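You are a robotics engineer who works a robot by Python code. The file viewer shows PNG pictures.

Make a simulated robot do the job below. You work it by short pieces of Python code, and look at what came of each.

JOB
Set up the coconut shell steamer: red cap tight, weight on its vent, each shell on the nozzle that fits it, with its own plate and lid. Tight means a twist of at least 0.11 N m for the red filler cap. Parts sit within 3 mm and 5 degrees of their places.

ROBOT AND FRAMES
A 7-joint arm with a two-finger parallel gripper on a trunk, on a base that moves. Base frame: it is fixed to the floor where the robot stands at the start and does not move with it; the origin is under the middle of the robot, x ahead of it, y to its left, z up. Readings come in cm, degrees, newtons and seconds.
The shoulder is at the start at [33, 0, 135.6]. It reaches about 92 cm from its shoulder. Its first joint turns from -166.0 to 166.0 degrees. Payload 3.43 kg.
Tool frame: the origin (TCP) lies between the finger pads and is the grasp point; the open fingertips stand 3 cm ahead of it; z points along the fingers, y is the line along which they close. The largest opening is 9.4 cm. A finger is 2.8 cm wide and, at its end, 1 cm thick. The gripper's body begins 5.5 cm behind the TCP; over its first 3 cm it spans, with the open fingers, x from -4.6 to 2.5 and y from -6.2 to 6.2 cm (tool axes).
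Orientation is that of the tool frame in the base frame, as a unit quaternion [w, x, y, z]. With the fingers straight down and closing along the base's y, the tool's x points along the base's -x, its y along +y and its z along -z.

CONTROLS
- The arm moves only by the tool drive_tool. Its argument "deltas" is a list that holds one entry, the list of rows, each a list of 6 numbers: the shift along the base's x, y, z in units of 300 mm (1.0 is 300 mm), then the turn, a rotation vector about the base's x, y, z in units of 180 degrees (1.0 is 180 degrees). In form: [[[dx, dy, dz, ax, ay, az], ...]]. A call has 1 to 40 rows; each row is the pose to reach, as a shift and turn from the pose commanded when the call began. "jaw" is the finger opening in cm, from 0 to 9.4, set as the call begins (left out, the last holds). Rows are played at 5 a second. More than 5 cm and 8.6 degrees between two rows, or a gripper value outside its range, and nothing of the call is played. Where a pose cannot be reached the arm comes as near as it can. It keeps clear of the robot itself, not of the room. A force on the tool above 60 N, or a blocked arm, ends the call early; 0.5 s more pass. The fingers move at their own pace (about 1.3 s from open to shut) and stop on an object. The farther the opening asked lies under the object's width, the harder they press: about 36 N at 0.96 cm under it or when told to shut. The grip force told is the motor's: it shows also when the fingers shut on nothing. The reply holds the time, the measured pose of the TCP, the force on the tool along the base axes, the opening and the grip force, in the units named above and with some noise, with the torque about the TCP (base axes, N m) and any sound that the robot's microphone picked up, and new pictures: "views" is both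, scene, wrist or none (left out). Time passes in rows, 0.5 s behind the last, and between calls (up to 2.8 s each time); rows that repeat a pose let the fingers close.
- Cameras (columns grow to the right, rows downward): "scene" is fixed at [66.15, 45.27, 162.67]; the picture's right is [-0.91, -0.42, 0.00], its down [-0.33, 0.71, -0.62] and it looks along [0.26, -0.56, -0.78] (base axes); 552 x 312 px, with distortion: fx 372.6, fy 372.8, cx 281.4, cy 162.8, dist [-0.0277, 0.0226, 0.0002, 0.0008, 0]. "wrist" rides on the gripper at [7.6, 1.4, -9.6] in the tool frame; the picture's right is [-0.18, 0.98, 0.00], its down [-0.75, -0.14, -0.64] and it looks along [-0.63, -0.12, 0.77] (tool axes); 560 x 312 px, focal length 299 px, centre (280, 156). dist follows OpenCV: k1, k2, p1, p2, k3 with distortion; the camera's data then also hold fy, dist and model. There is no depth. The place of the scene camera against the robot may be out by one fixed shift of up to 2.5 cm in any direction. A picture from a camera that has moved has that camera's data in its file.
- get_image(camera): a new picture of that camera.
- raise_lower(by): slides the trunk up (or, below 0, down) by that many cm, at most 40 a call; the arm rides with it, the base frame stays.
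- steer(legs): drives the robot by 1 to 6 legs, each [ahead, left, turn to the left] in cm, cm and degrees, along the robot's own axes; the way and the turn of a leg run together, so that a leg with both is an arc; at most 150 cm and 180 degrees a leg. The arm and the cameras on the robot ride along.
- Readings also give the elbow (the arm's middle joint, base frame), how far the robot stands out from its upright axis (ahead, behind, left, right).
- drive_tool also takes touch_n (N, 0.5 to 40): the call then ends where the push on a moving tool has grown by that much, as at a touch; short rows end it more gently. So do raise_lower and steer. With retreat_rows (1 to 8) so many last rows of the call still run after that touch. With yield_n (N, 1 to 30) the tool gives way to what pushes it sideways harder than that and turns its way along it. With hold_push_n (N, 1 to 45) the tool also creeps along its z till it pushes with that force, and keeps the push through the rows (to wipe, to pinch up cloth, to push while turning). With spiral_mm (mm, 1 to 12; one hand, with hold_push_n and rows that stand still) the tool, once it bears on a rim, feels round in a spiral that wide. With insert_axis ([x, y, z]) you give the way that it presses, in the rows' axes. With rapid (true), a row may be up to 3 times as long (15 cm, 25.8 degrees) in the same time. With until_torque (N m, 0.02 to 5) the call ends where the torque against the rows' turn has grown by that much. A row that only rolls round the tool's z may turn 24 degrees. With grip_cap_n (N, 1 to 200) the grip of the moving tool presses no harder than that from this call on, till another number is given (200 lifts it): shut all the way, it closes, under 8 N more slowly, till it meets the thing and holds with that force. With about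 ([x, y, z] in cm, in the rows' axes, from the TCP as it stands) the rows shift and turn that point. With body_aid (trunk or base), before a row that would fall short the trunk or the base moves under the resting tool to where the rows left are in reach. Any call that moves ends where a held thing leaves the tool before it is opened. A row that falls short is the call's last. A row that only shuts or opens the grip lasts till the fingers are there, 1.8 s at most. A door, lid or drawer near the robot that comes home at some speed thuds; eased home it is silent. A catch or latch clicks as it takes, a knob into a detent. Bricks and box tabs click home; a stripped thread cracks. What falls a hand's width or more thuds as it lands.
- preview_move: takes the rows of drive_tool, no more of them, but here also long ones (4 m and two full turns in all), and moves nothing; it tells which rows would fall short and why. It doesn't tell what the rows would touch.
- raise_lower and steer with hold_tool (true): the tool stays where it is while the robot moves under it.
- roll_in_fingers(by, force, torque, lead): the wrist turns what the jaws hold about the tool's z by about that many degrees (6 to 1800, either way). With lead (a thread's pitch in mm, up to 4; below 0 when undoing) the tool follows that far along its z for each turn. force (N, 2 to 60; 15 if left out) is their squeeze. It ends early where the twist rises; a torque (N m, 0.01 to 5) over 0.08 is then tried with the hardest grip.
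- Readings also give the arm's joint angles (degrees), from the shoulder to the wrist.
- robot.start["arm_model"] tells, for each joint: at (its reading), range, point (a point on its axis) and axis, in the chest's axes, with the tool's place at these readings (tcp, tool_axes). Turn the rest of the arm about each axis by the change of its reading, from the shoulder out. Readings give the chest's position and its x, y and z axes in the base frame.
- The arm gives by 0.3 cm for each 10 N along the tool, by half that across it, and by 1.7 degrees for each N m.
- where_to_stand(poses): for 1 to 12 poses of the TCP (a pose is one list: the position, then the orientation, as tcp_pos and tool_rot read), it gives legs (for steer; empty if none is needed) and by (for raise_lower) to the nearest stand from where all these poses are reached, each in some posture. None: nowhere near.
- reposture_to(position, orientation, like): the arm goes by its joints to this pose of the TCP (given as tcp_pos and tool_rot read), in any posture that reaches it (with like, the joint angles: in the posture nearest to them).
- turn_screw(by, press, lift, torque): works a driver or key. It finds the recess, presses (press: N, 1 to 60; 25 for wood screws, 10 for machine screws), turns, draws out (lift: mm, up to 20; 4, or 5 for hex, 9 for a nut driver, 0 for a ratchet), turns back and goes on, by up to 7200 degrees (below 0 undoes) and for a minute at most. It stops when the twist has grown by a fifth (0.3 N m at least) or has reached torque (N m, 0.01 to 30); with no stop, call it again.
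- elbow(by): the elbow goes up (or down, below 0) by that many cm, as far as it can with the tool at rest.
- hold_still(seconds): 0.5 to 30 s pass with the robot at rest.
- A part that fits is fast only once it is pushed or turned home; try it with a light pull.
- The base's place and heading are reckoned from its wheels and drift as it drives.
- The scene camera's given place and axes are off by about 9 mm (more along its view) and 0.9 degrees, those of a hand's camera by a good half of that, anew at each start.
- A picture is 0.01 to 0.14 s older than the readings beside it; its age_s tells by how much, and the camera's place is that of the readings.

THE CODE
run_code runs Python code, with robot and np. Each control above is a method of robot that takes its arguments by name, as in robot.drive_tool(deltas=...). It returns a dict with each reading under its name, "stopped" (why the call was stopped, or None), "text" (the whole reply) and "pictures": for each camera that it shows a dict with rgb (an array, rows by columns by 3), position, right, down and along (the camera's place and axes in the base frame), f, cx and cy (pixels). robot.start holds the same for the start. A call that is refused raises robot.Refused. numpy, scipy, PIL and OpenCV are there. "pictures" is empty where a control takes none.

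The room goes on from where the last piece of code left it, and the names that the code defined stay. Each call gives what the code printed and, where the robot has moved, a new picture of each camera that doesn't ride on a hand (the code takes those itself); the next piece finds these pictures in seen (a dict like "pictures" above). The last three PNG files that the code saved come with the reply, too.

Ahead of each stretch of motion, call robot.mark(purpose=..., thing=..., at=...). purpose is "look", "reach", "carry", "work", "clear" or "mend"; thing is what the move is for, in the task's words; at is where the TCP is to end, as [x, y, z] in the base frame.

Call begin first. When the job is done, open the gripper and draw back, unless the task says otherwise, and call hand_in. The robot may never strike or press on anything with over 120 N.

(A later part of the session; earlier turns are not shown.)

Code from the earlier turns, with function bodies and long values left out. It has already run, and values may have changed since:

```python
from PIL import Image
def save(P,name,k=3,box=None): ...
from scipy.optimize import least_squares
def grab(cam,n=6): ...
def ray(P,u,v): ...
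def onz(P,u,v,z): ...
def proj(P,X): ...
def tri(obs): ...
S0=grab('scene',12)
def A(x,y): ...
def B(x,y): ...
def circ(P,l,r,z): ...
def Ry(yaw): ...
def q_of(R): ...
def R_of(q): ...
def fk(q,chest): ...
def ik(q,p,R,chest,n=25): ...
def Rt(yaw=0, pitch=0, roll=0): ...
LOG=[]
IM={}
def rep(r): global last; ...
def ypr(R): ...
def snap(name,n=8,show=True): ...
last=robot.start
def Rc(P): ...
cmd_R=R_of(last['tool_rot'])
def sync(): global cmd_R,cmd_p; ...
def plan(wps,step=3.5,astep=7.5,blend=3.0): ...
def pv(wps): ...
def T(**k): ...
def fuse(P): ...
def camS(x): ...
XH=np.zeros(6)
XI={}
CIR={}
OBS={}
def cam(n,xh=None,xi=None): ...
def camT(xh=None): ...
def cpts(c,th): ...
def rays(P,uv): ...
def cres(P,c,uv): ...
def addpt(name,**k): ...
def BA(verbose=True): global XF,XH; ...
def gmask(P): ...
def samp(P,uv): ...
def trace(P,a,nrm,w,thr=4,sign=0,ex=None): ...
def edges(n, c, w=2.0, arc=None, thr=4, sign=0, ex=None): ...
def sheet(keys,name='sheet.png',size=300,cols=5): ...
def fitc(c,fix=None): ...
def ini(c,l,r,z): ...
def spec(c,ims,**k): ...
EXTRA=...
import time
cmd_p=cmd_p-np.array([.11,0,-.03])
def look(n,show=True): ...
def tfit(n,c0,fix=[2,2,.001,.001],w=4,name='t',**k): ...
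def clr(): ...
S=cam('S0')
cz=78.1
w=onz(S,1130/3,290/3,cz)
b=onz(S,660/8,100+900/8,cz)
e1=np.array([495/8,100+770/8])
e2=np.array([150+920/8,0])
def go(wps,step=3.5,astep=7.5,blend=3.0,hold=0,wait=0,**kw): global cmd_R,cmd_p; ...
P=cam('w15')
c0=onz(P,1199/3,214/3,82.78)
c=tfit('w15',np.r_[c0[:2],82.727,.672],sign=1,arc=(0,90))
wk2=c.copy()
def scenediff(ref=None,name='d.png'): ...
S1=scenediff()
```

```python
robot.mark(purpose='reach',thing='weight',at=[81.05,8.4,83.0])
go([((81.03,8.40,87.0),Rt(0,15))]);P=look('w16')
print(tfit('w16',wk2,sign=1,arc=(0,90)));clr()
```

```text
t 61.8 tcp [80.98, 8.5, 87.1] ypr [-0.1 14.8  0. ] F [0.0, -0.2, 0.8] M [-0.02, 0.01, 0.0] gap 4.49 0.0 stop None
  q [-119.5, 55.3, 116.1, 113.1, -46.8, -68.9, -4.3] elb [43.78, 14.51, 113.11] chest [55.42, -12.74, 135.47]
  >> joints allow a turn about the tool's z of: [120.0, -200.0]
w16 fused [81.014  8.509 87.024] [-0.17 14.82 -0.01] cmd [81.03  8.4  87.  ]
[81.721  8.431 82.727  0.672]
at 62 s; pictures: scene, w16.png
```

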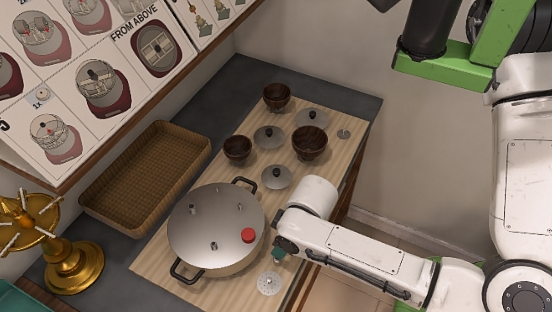

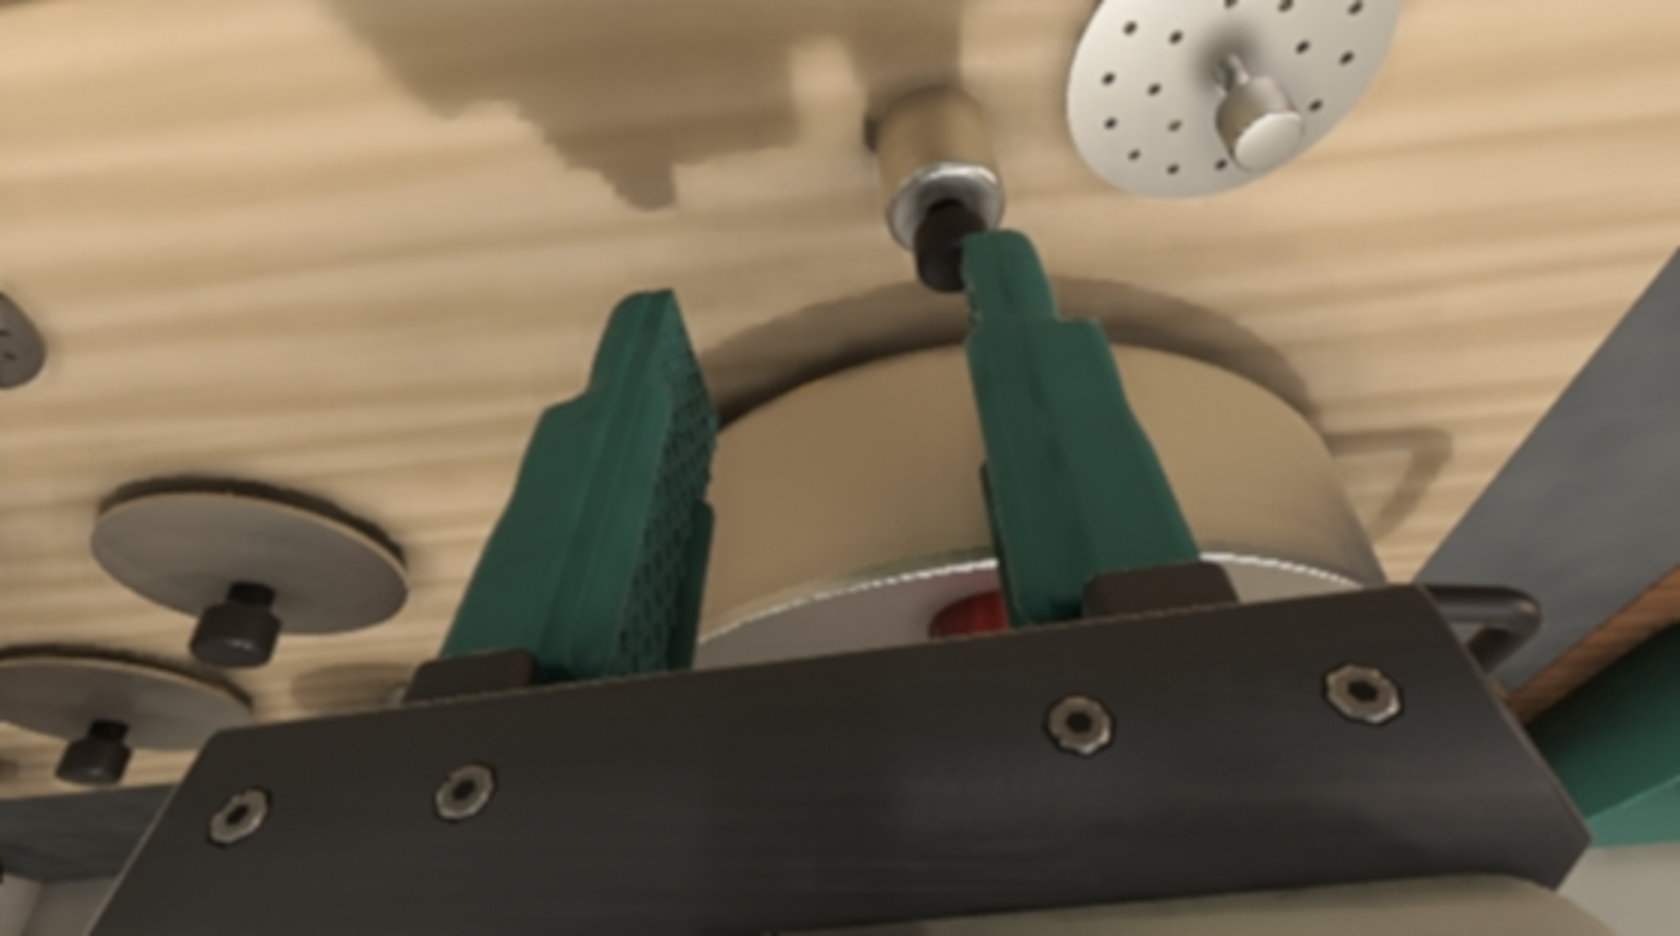

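```python
P=cam('w16');print(onz(P,945/3,210/3,81.5),onz(cam('w15'),1176/3,164/3,81.5))
rep(robot.hold_still(seconds=1.0));P=look('w17')
d=abs(IM['w17']['f32']-IM['w16']['f32']).mean(2);print(d[20:100,285:340].mean(),d[20:100,50:105].mean(),d.max())
```

```text
[81.772 10.723 81.5  ] [81.502  8.387 81.5  ]
t 62.8 tcp [80.98, 8.47, 87.09] ypr [-0.2 14.8  0.1] F [0.4, 0.6, -1.1] M [0.01, -0.01, -0.02] gap 4.49 0.0 stop None
  q [-119.6, 55.3, 116.2, 113.2, -46.7, -68.9, -4.4] elb [43.58, 14.34, 112.99] chest [55.43, -12.74, 135.47]
  >> mean force: [-0.07, -0.06, -0.2]
w17 fused [81.011  8.472 87.015] [-0.21 14.85  0.1 ] cmd [81.03  8.4  87.  ]
4.210909 4.377168 58.083332
at 63 s; pictures: scene, w17.png
```

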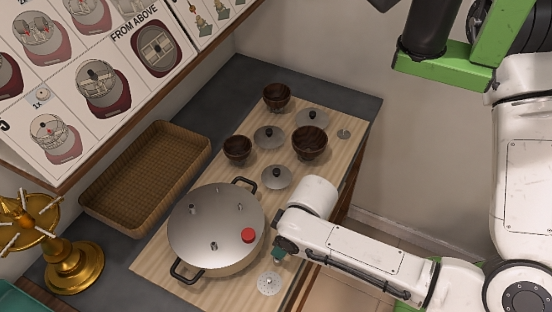

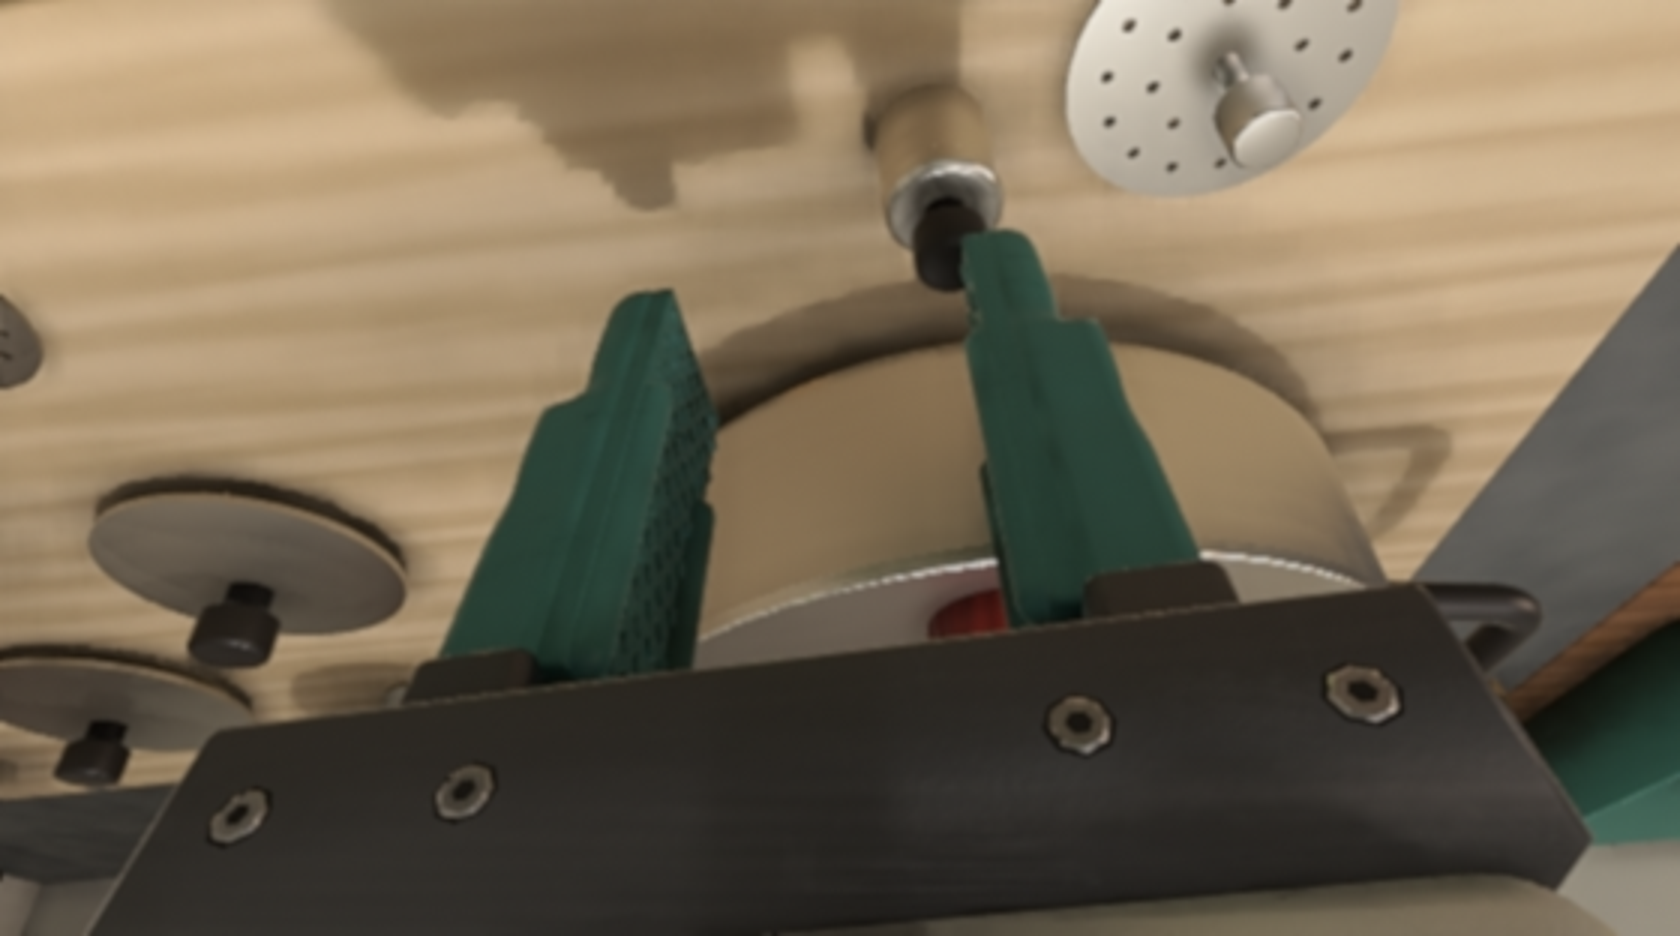

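```python
robot.mark(purpose='reach',thing='weight',at=[81.3,10.7,83.0])
go([((81.3,10.68,86.2),Rt(0,15)),((81.3,10.68,83.0),Rt(0,15))],step=2,blend=1);P=look('w18')
wk3=tfit('w18',[81.95,10.72,82.727,.672],sign=1,arc=(0,90)).copy();print(wk3);sheet([('w18','t')],size=500,cols=1);clr()
```

```text
t 64.0 tcp [81.49, 10.76, 82.83] ypr [-0.2 14.8  0.1] F [-0.1, 0.2, 1.1] M [0.01, -0.02, 0.0] gap 4.49 0.1 stop None
  q [-118.6, 53.6, 117.2, 104.2, -47.2, -62.9, 0.8] elb [44.54, 14.21, 112.34] chest [55.42, -12.74, 135.47]
  >> joints allow a turn about the tool's z of: [130.0, -210.0]
w18 fused [81.48  10.796 82.83 ] [-0.22 14.84  0.09] cmd [81.3  10.68 83.  ]
[81.986 10.769 82.727  0.672]
at 64 s; pictures: scene, w18.png, sheet.png
```

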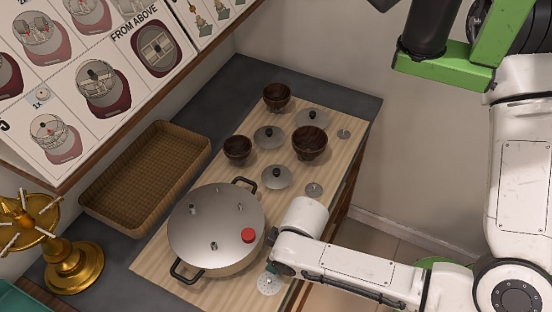

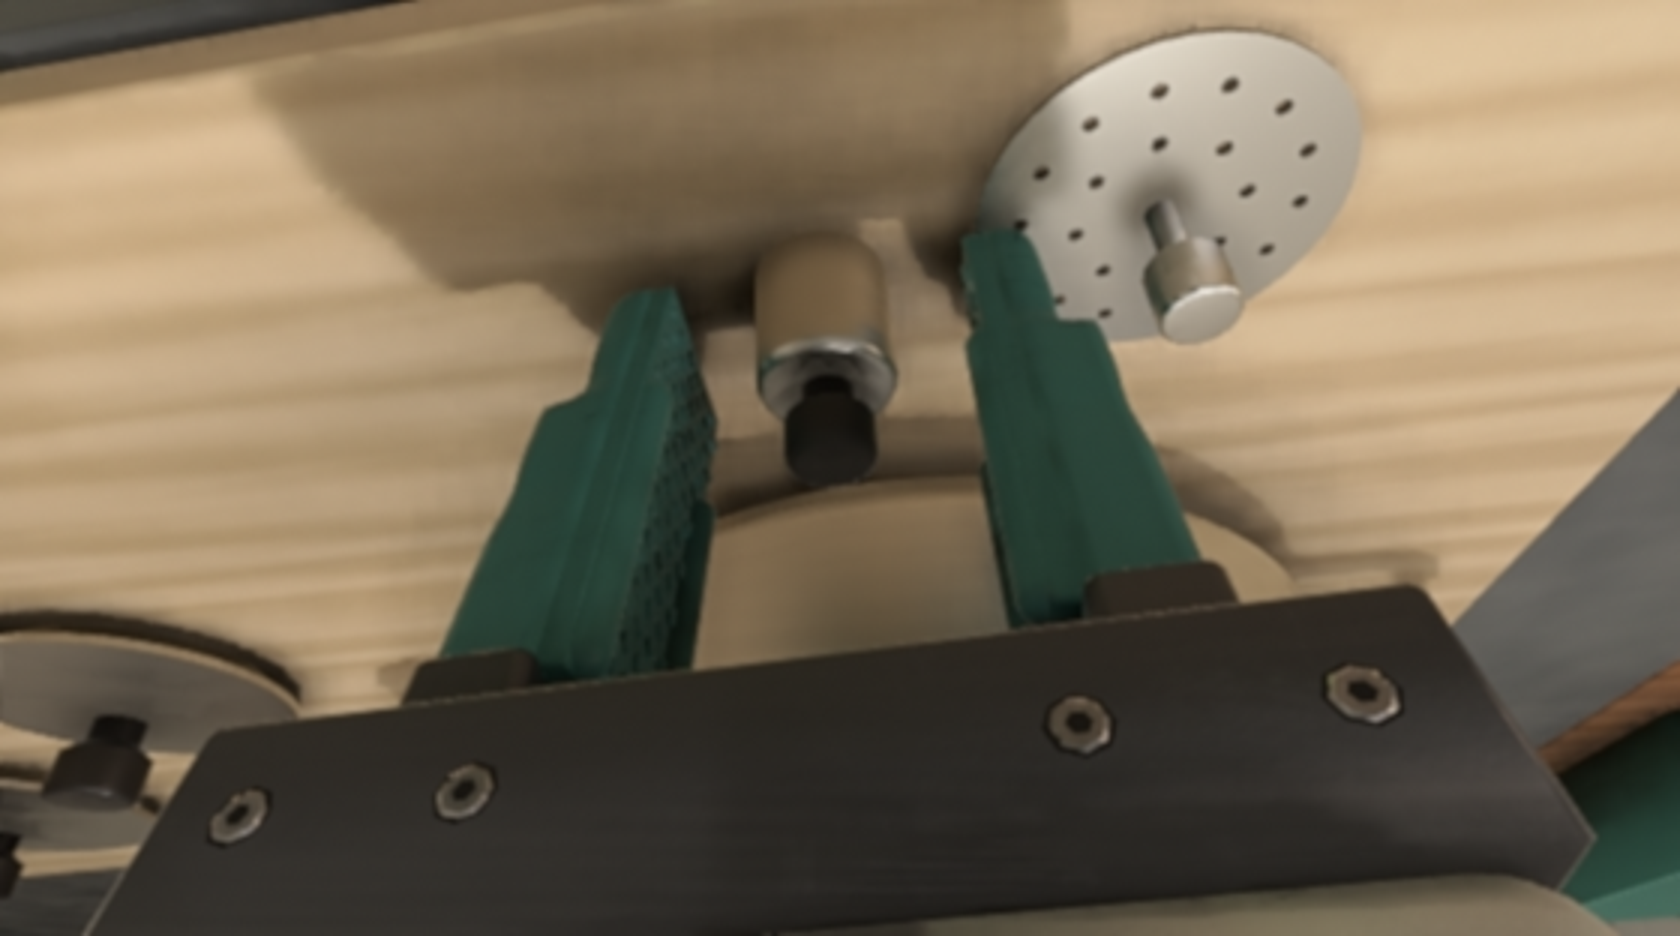

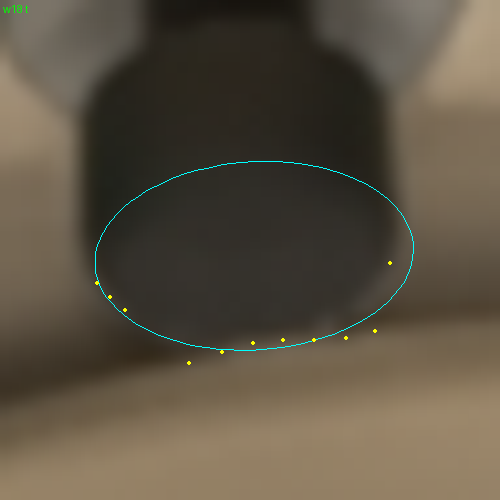

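```python
go([(cmd_p,None)],jaw=0,grip_cap_n=20,hold=1);P=look('w19')
robot.mark(purpose='carry',thing='weight',at=[101.55,2.6,90.0])
if 1.8<last['finger_gap']<2.6:
    go([((81.6,10.5,93.5),Rt(0,14.9)),((101.5,2.6,96.3),Rt(0,14.9))],hold=1);P=look('w20')
```

```text
t 66.0 tcp [81.53, 10.78, 82.81] ypr [-0.2 14.8  0. ] F [-0.6, -0.7, 1.3] M [0.01, 0.0, 0.03] gap 2.14 17.2 stop None
  q [-118.5, 53.6, 117.1, 104.1, -47.3, -62.9, 0.9] elb [44.72, 14.01, 112.22] chest [55.42, -12.74, 135.47]
  >> mean force: [-0.05, -0.08, 0.26]
  >> joints allow a turn about the tool's z of: [130.0, -210.0]
w19 fused [81.52  10.81  82.805] [-0.23 14.84  0.01] cmd [81.3  10.68 83.  ]
t 68.7 tcp [101.56, 2.64, 96.23] ypr [-0.2 14.8  0.1] F [0.7, 0.0, -0.9] M [0.03, 0.04, 0.0] gap 2.14 17.1 stop None
  q [-76.6, 55.2, 86.7, 98.0, -51.1, -83.1, -17.8] elb [66.16, 16.13, 114.71] chest [55.43, -12.74, 135.47]
  >> joints allow a turn about the tool's z of: [180.0, -190.0]
w20 fused [101.646   2.669  96.256] [-0.26 14.86  0.11] cmd [101.5   2.6  96.3]
at 69 s; pictures: scene, w19.png, w20.png
```

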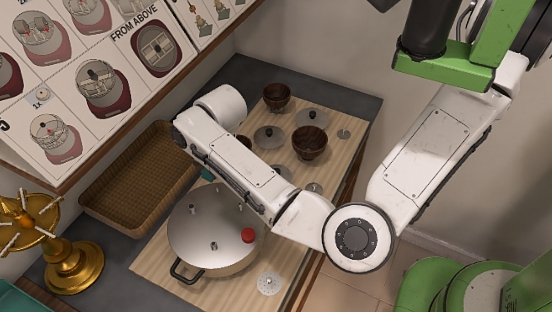

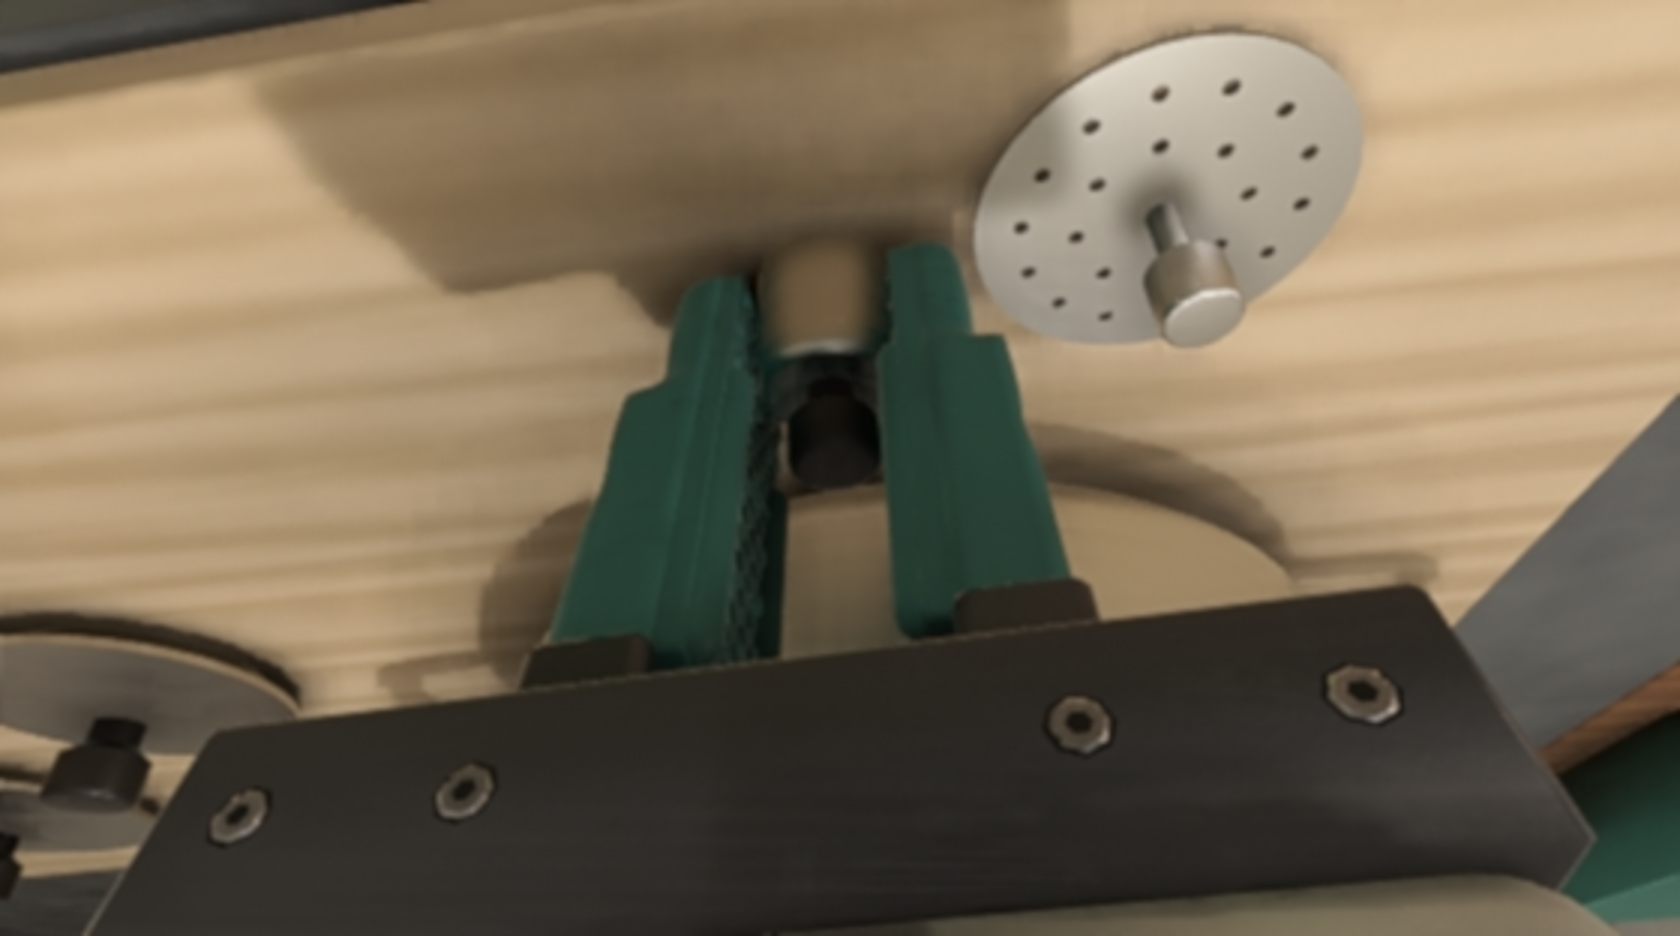

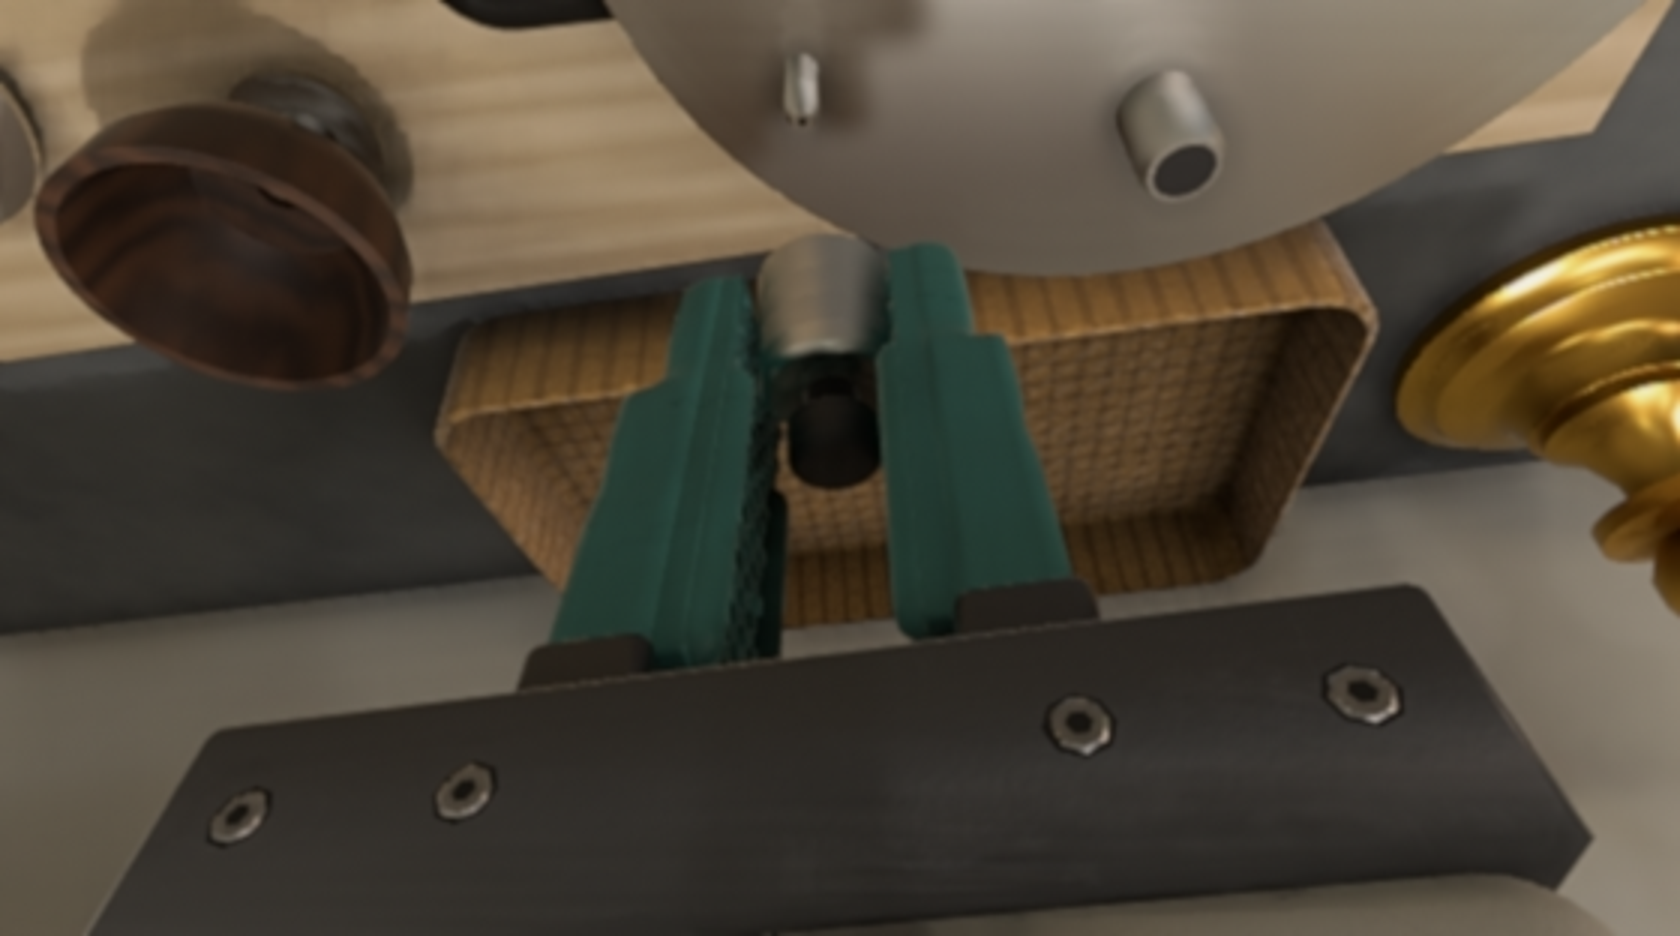

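```python
IM['S1']=S1
CIR['pot2']=CIR['pot'].copy();CIR['nM2']=CIR['nM'].copy()
edges('S1','pot2');edges('w11','pot2',ex=lambda x,y:(x>700)&(x<940)&(y<480));edges('w13','pot2',ex=lambda x,y:(x>700)&(x<940)&(y>220));edges('w14','pot2');edges('w15','pot2');edges('w20','pot2',ex=lambda x,y:(x>780)&(x<900))
edges('w14','nM2',sign=1)
CIR['nS']=np.r_[onz(cam('w13'),280/3,326/3,88.38),.26];edges('w13','nS',sign=1,w=1.5)
CIR['nL']=np.r_[onz(cam('w20'),1184/3,171/3,88.38),.6];edges('w20','nL',sign=1,w=2);edges('S1','nL',sign=1,w=1.2)
for n in('w13','w15','w16','w19'): edges(n,'plL',w=2.5,arc=(0,110),ex={'w19':lambda x,y:(x>1150)&(x<1250)&(y>280),'w15':lambda x,y:x>1570,'w13':lambda x,y:(x>1290)&(x<1330)&(y>130)&(y<180),'w16':None}[n])
edges('w15','plM',arc=(0,130),ex=lambda x,y:(x<215)&(y>285));edges('w14','plM',arc=(0,130),ex=lambda x,y:(x<205)&(y>580));edges('w14','wk',sign=1,arc=(0,90))
edges('w16','lidS',arc=(0,90),ex=lambda x,y:(x>180)&(x<290))
CIR['shS']=np.array([104.9,-13.6,85.6,4.05]);edges('w20','shS',w=5,arc=(0,90),ex=lambda x,y:y>300);edges('S0','shS',w=2,arc=(0,90),sign=1);edges('w1','shS',w=3,arc=(0,60),sign=1);print(fitc('shS'))
addpt('vent',w20=(802.5,121),w3=(1116,603),w2=(1601,493))
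EXTRA.append(lambda xh,C,pp,cc:np.r_[(cc['pot2']-cc['pot'])/[.08,.08,.01,.01],(cc['nM2']-cc['nM'])/[.08,.08,.01,.02],(cc['nS'][2]-cc['nM'][2])/.02,(cc['nL'][2]-cc['nM'][2])/.02])
t=time.time();BA();print(time.time()-t)
save(IM['w20'],'a.png',12,(230,5,320,105))
sheet([('w20','pot2'),('w13','nS'),('w20','nL'),('w20','shS'),('S0','shS'),('w19','plL'),('w16','lidS'),('w14','pot2')],size=400,cols=4)
```

```text
[104.595 -13.123  85.858   3.911]
cost 253.4 XH [ 0.099  0.105 -0.208 -0.275  0.163 -0.062] sd [0.023 0.018 0.05  0.036 0.055 0.054] XF [1.336 2.924]
S0 [-0.122 -1.679  1.141  0.154 -0.033 -0.763]
S1 [ 0.  0. -0.  0. -0. -0.]
w0 [-0.022  0.037 -0.001  0.     0.004  0.015]
w1 [-0.002  0.043  0.013  0.018  0.008  0.063]
w11 [ 0.03  -0.03  -0.045 -0.023  0.009 -0.01 ]
w13 [ 0.017 -0.018  0.025  0.021  0.004 -0.027]
w14 [ 0.012 -0.017 -0.009 -0.043  0.004  0.139]
w15 [-0.015 -0.009 -0.     0.015  0.047  0.009]
w16 [-0.02  -0.085 -0.033 -0.032  0.014 -0.014]
w19 [-0.029 -0.062 -0.003 -0.021  0.003  0.006]
w2 [ 0.02  -0.07   0.06  -0.021 -0.043 -0.088]
w20 [-0.009  0.008 -0.006 -0.019 -0.015 -0.003]
w3 [-0.012  0.039 -0.07   0.063  0.02   0.07 ]
w4 [-0.066 -0.022  0.056 -0.01   0.064  0.034]
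w5 [ 0.036  0.109  0.006  0.064 -0.067 -0.183]
w6 [0.029 0.05  0.038 0.003 0.006 0.011]
w7 [-0.025  0.056 -0.009 -0.006  0.004  0.001]
w8 [-0.004 -0.026 -0.027 -0.01  -0.002 -0.022]
captop [82.365  5.77  80.703] [0.054 0.038 0.14 ]
fill [88.929 10.612 87.389] [0.084 0.05  0.117]
holeL [ 87.131 -22.814  81.942] [0.053 0.047 0.094]
lidLknob [ 91.16  -36.444  82.703] [0.07  0.061 0.101]
nM [94.775 16.127 88.362] [0.042 0.062 0.095]
plLtop [81.328 16.144 81.619] [0.054 0.081 0.13 ]
plMc [ 81.127 -12.067  79.368] [0.061 0.106 0.187]
plMtop [ 81.292 -12.131  81.643] [0.06  0.1   0.165]
plSc [ 80.213 -35.056  79.428] [0.08  0.085 0.174]
vent [101.953   2.454  87.772] [0.068 0.038 0.092]
ventbase [102.088   2.582  86.021] [0.109 0.071 0.115]
wtop [80.958  1.926 82.851] [0.028 0.021 0.069]
cap [82.38   5.778 80.89   1.583] [0.023 0.018 0.061 0.01 ] {'S0': 0.07, 'w3': 0.19, 'w4': 0.09, 'w5': 0.19, 'w6': 0.1}
capb [82.358  5.789 79.153  1.563] [0.025 0.019 0.064 0.014] {'w4': 0.12, 'w5': 0.13, 'w6': 0.27}
fill [89.009 10.631 87.438  0.855] [0.021 0.019 0.05  0.005] {'S0': 0.08, 'w3': 0.09, 'w4': 0.1, 'w8': 0.06}
lidL [ 91.201 -36.485  80.148   5.301] [0.046 0.039 0.064 0.014] {'S0': 0.16, 'w1': 0.07, 'w2': 0.09, 'w3': 0.15}
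lidM [100.297 -24.258  80.123   4.818] [0.044 0.038 0.061 0.015] {'S0': 0.24, 'w1': 0.12, 'w2': 0.15, 'w3': 0.12}
lidS [ 92.189 -11.663  80.116   4.307] [0.032 0.027 0.059 0.011] {'S0': 0.22, 'w2': 0.11, 'w3': 0.11, 'w16': 0.1}
nL [104.386   9.99   88.483   0.618] [0.036 0.027 0.055 0.007] {'w20': 0.08, 'S1': 0.21}
nM [94.753 16.103 88.479  0.412] [0.028 0.03  0.054 0.006] {'w3': 0.21, 'w8': 0.07}
nM2 [94.742 16.157 88.479  0.426] [0.039 0.028 0.055 0.006] {'w14': 0.06}
nS [94.189  4.684 88.479  0.225] [0.042 0.029 0.057 0.005] {'w13': 0.06}
plL [81.386 16.133 79.379  2.928] [0.023 0.022 0.051 0.008] {'w4': 0.12, 'w5': 0.29, 'w7': 0.08, 'w13': 0.11, 'w15': 0.11, 'w16': 0.07, 'w19': 0.16}
plM [ 81.289 -12.124  79.347   2.52 ] [0.026 0.028 0.052 0.007] {'S0': 0.19, 'w3': 0.13, 'w4': 0.24, 'w15': 0.22, 'w14': 0.13}
plS [ 80.311 -35.06   79.337   2.117] [0.044 0.044 0.058 0.012] {'w0': 0.08, 'w2': 0.13, 'w3': 0.26}
pot [97.846 10.28  86.146 11.416] [0.024 0.025 0.049 0.013] {'S0': 0.16, 'w2': 0.18, 'w3': 0.14, 'w4': 0.22, 'w8': 0.14}
pot2 [97.892 10.338 86.145 11.41 ] [0.023 0.022 0.049 0.014] {'S1': 0.21, 'w11': 0.06, 'w13': 0.41, 'w14': 0.36, 'w15': 0.3, 'w20': 0.15}
shL [ 87.167 -22.79   86.765   5.069] [0.033 0.03  0.061 0.018] {'S0': 0.13, 'w1': 0.12, 'w2': 0.08, 'w3': 0.13}
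shS [104.672 -13.127  85.827   4.019] [0.067 0.082 0.093 0.053] {'w20': 0.09, 'S0': 0.23, 'w1': 0.3}
wk [80.909  1.934 82.822  0.671] [0.019 0.017 0.052 0.005] {'w4': 0.22, 'w5': 0.3, 'w6': 0.11, 'w7': 0.15, 'w8': 0.03, 'w14': 0.18}
20.79822325706482
at 69 s; pictures: a.png, sheet.png
```

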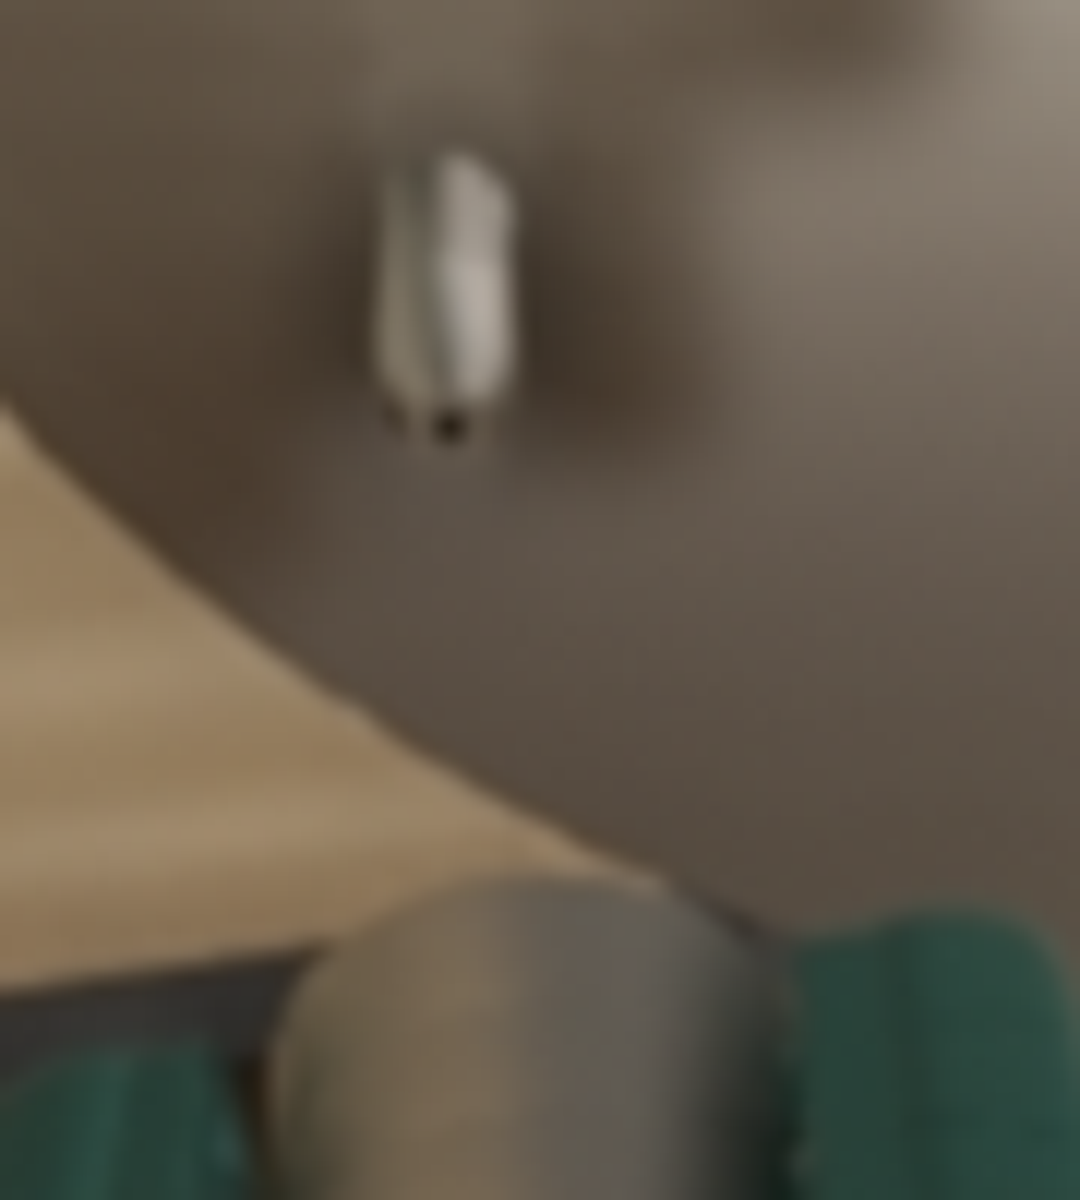

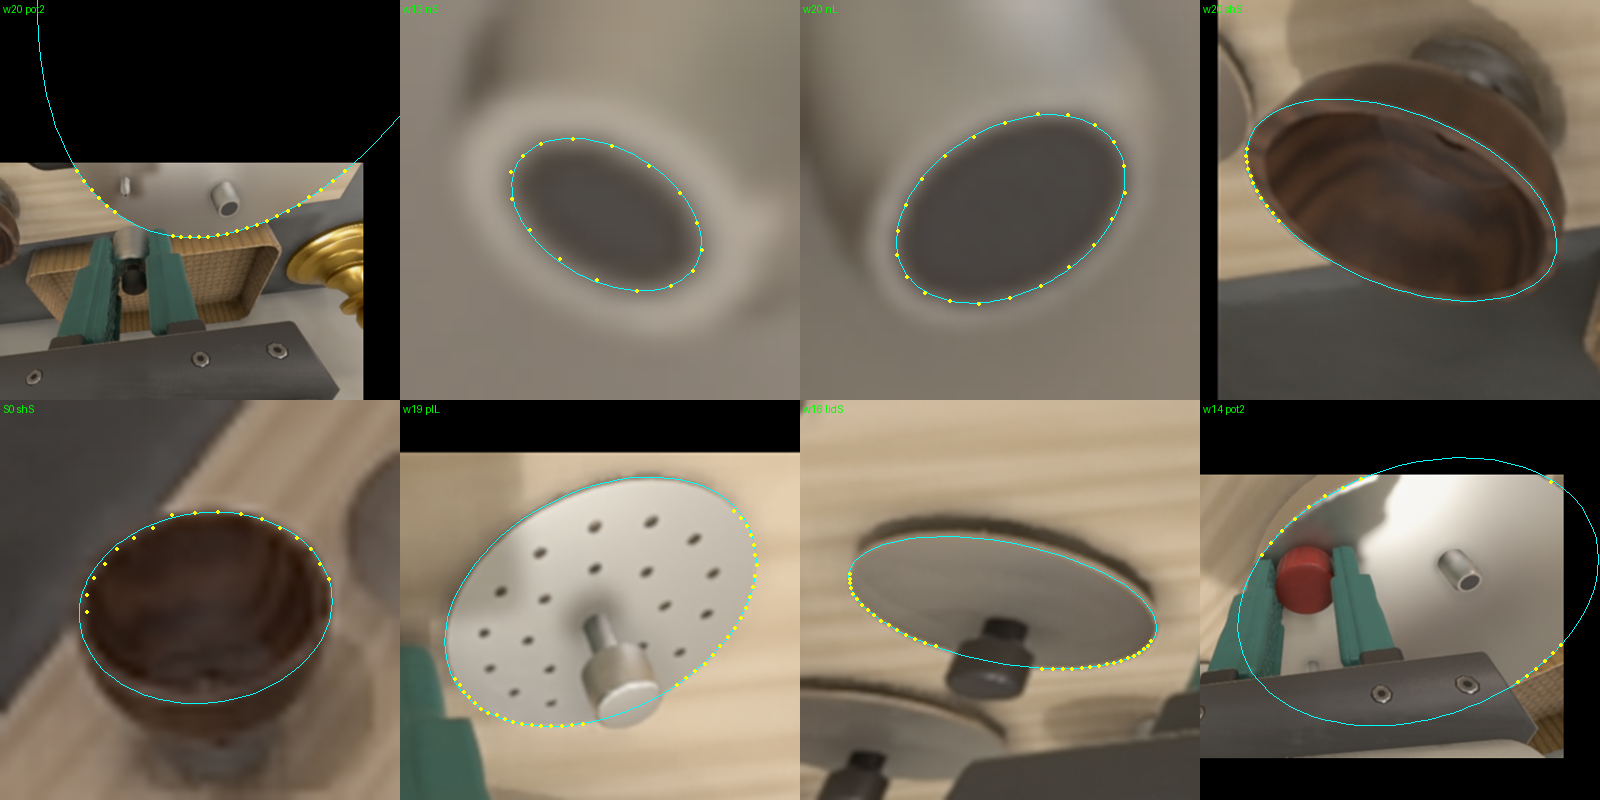

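```python
P=cam('w20');zp=CIR['pot2'][2]
b=onz(P,267.2,17.3,zp);u=b-P['position'];u[2]=0;u/=np.linalg.norm(u);vb=b+.35*u;print('vent base',vb)
for z in (87.5,87.65,87.8): print(onz(P,267.5,40.5,z))
IM['w19b']=dict(IM['w19']);IM['w19b'].update(rgb=IM['w20']['rgb'],f32=IM['w20']['f32']);XI['w19b']=XI['w19']
Q=cam('w19b');zb=79.16
c1=tfit('w19b',[82,10.75,82.82,.671],sign=1,arc=(0,70),name='t1').copy();c2=tfit('w19b',[82,10.75,zb,1.1],arc=(115,180),name='t2',w=2).copy()
print(c1,c2,Q['pt'],c1[:3]-Q['pt'],c2[:3]-Q['pt'],ypr(Q['Rt']),P['pt'],ypr(P['Rt']))
sheet([('w19b','t1'),('w19b','t2')],size=500,cols=2);clr()
```

```text
vent base [101.849   2.502  86.145]
[102.197   2.386  87.5  ]
[102.1     2.403  87.65 ]
[102.003   2.42   87.8  ]
[81.903 10.717 82.82   0.671] [81.829 10.712 79.16   1.1  ] [81.491 10.748 82.803] [ 0.412 -0.031  0.017] [ 0.338 -0.035 -3.643] [-0.223 14.841 -0.008] [101.637   2.677  96.25 ] [-0.265 14.878  0.093]
at 69 s; pictures: sheet.png
```

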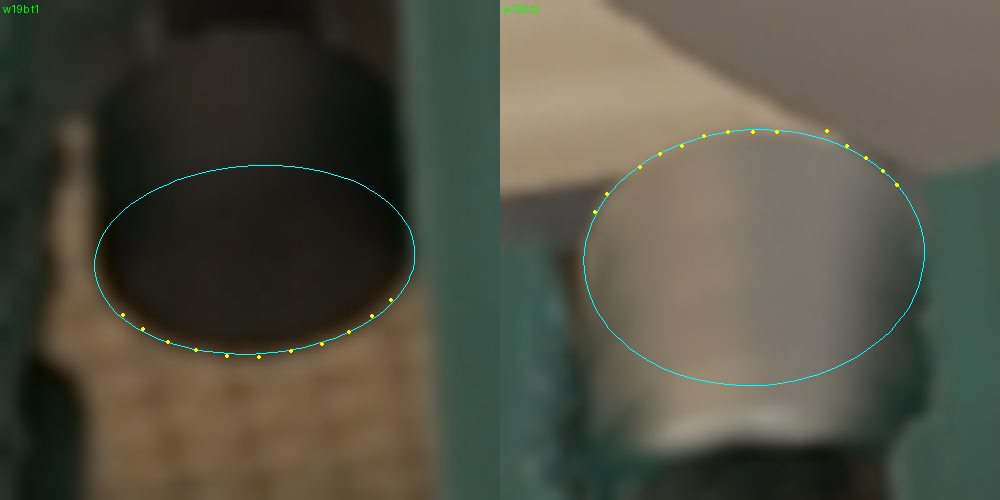

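```python
cmd_p=cam('w20')['pt'].copy()
go([((101.52,2.49,93.8),None)],hold=1);P=look('w21',False)
save(P,'a.png',12,(230,25,320,125))
print(tfit('w21',CIR['pot2'],w=2,ex=lambda x,y:(x>700)&(x<900))-CIR['pot2'],tfit('w21',CIR['nL'],w=2,sign=1)-CIR['nL']);clr()
```

```text
t 69.5 tcp [101.42, 2.48, 93.69] ypr [-0.2 14.8  0.1] F [0.0, -1.0, -1.2] M [-0.01, 0.01, 0.02] gap 2.14 17.4 stop None
  q [-77.2, 53.9, 89.1, 96.3, -49.7, -80.2, -17.3] elb [65.63, 15.54, 113.89] chest [55.44, -12.74, 135.46]
  >> joints allow a turn about the tool's z of: [190.0, -190.0]
w21 fused [101.523   2.559  93.678] [-0.22 14.88  0.06] cmd [101.52   2.49  93.8 ]
[-0.303 -0.05  -0.    -0.   ] [-0.216 -0.108 -0.    -0.   ]
at 70 s; pictures: scene, a.png
```

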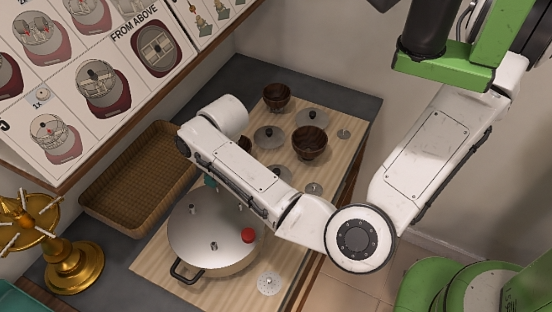

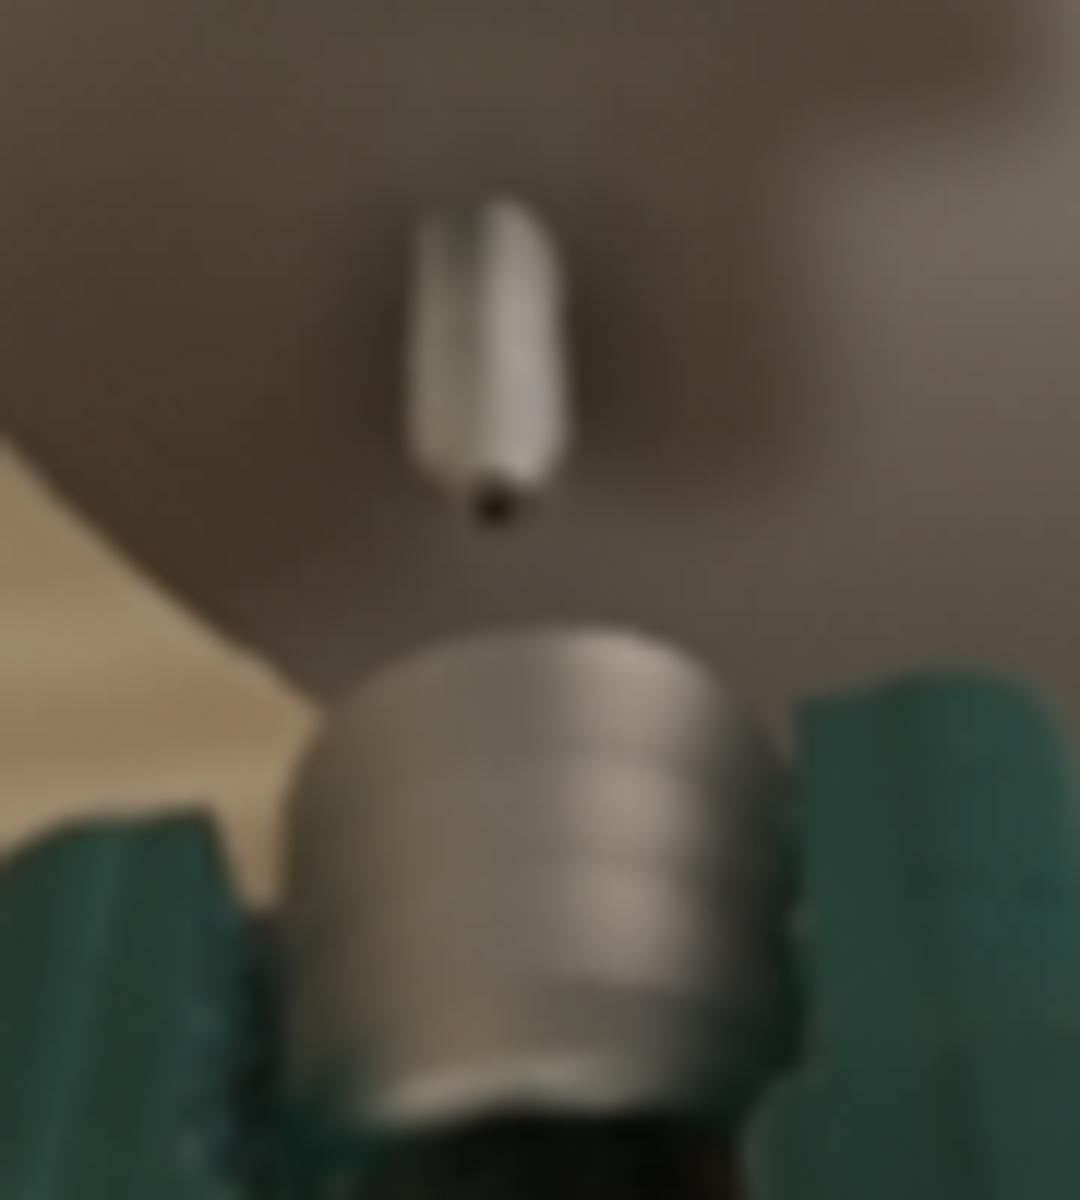

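```python
def fitpose(n,pts=[],sp=.08,sr=.08):
    ks=[k for k in OBS if k[0]==n and not k[1].startswith('t')]
    def f(x):
        C=cam(n,XH,x);return np.concatenate([x[:3]/sp,x[3:]/sr]+[cres(C,CIR[k[1]],OBS[k])/.25*np.sqrt(min(1,8/len(OBS[k]))) for k in ks]+[(proj(C,X)[0]-uv)/.3 for X,uv in pts])
    s=least_squares(f,np.zeros(6),loss='soft_l1');XI[n]=s.x;print(n,'pose corr',s.x,'pt',cam(n)['pt'],{k[1]:round(float(np.median(abs(cres(cam(n),CIR[k[1]],OBS[k])))),2) for k in ks})
edges('w21','pot2',w=3.5,ex=lambda x,y:(x>700)&(x<900));edges('w21','nL',w=3,sign=1);edges('w21','shS',w=4,arc=(0,90),ex=lambda x,y:y>380)
fitpose('w21')
P=cam('w21');tip=(230+495/12,25+505/12)
b=onz(P,230+488/12,25+195/12,zp);u=b-P['position'];u[2]=0;u/=np.linalg.norm(u);print('vent base',b+.35*u)
for z in (87.8,87.95,88.1): print(onz(P,*tip,z),onz(cam('w20'),267.5,40.5,z))
for L in LOG[-3:]: print(fk(np.array(L['joint angles']),np.array(L['chest position']))[0],L['tcp_pos'])
sheet([('w21','pot2'),('w21','nL'),('w21','shS')],size=550,cols=3)
```

```text
w21 pose corr [ 0.069  0.044  0.129  0.034 -0.141 -0.02 ] pt [101.592   2.603  93.808] {'pot2': 0.17, 'nL': 0.06}
vent base [101.902   2.547  86.145]
[102.05    2.468  87.8  ] [102.003   2.42   87.8  ]
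[101.934   2.487  87.95 ] [101.907   2.436  87.95 ]
[101.819   2.505  88.1  ] [101.81    2.453  88.1  ]
[81.499 10.791 82.882] [81.53, 10.78, 82.81]
[101.697   2.724  96.241] [101.56, 2.64, 96.23]
[101.482   2.58   93.729] [101.42, 2.48, 93.69]
at 70 s; pictures: sheet.png
```

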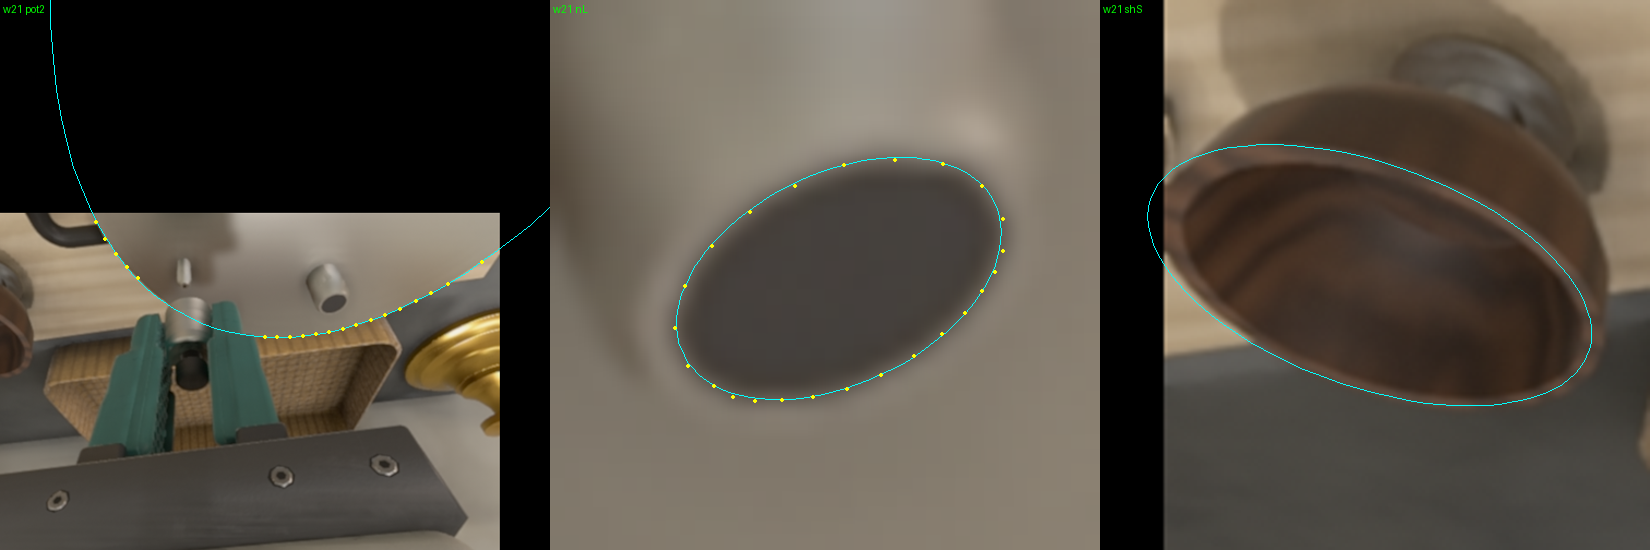

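```python
x,y=cmd_p[:2]+[-.06,-.07]
go([((x,y,92.2),None),((x,y,89.5),None)],step=.3,blend=.3,touch_n=4);P=look('w22')
```

```text
t 73.2 tcp [101.35, 2.37, 89.97] ypr [-0.2 14.9  0.1] F [2.2, 1.3, -1.3] M [0.01, -0.08, 0.01] gap 2.14 18.0 stop stopped in row 16: the force on the tool changed by as much as was asked; the commanded pose now lies on the row's line, as far along as the tool got
  q [-77.5, 50.9, 91.1, 92.7, -46.8, -76.4, -15.4] elb [65.23, 14.28, 111.85] chest [55.45, -12.73, 135.44]
  >> joints allow a turn about the tool's z of: [210.0, -190.0]
  >> stopped in row 16: the force on the tool changed by as much as was asked; the commanded pose now lies on the row's line, as far along as the tool got
  (synced)
w22 fused [101.412   2.397  89.863] [-0.23 14.95  0.11] cmd [101.35   2.37  89.97]
at 73 s; pictures: scene, w22.png
```

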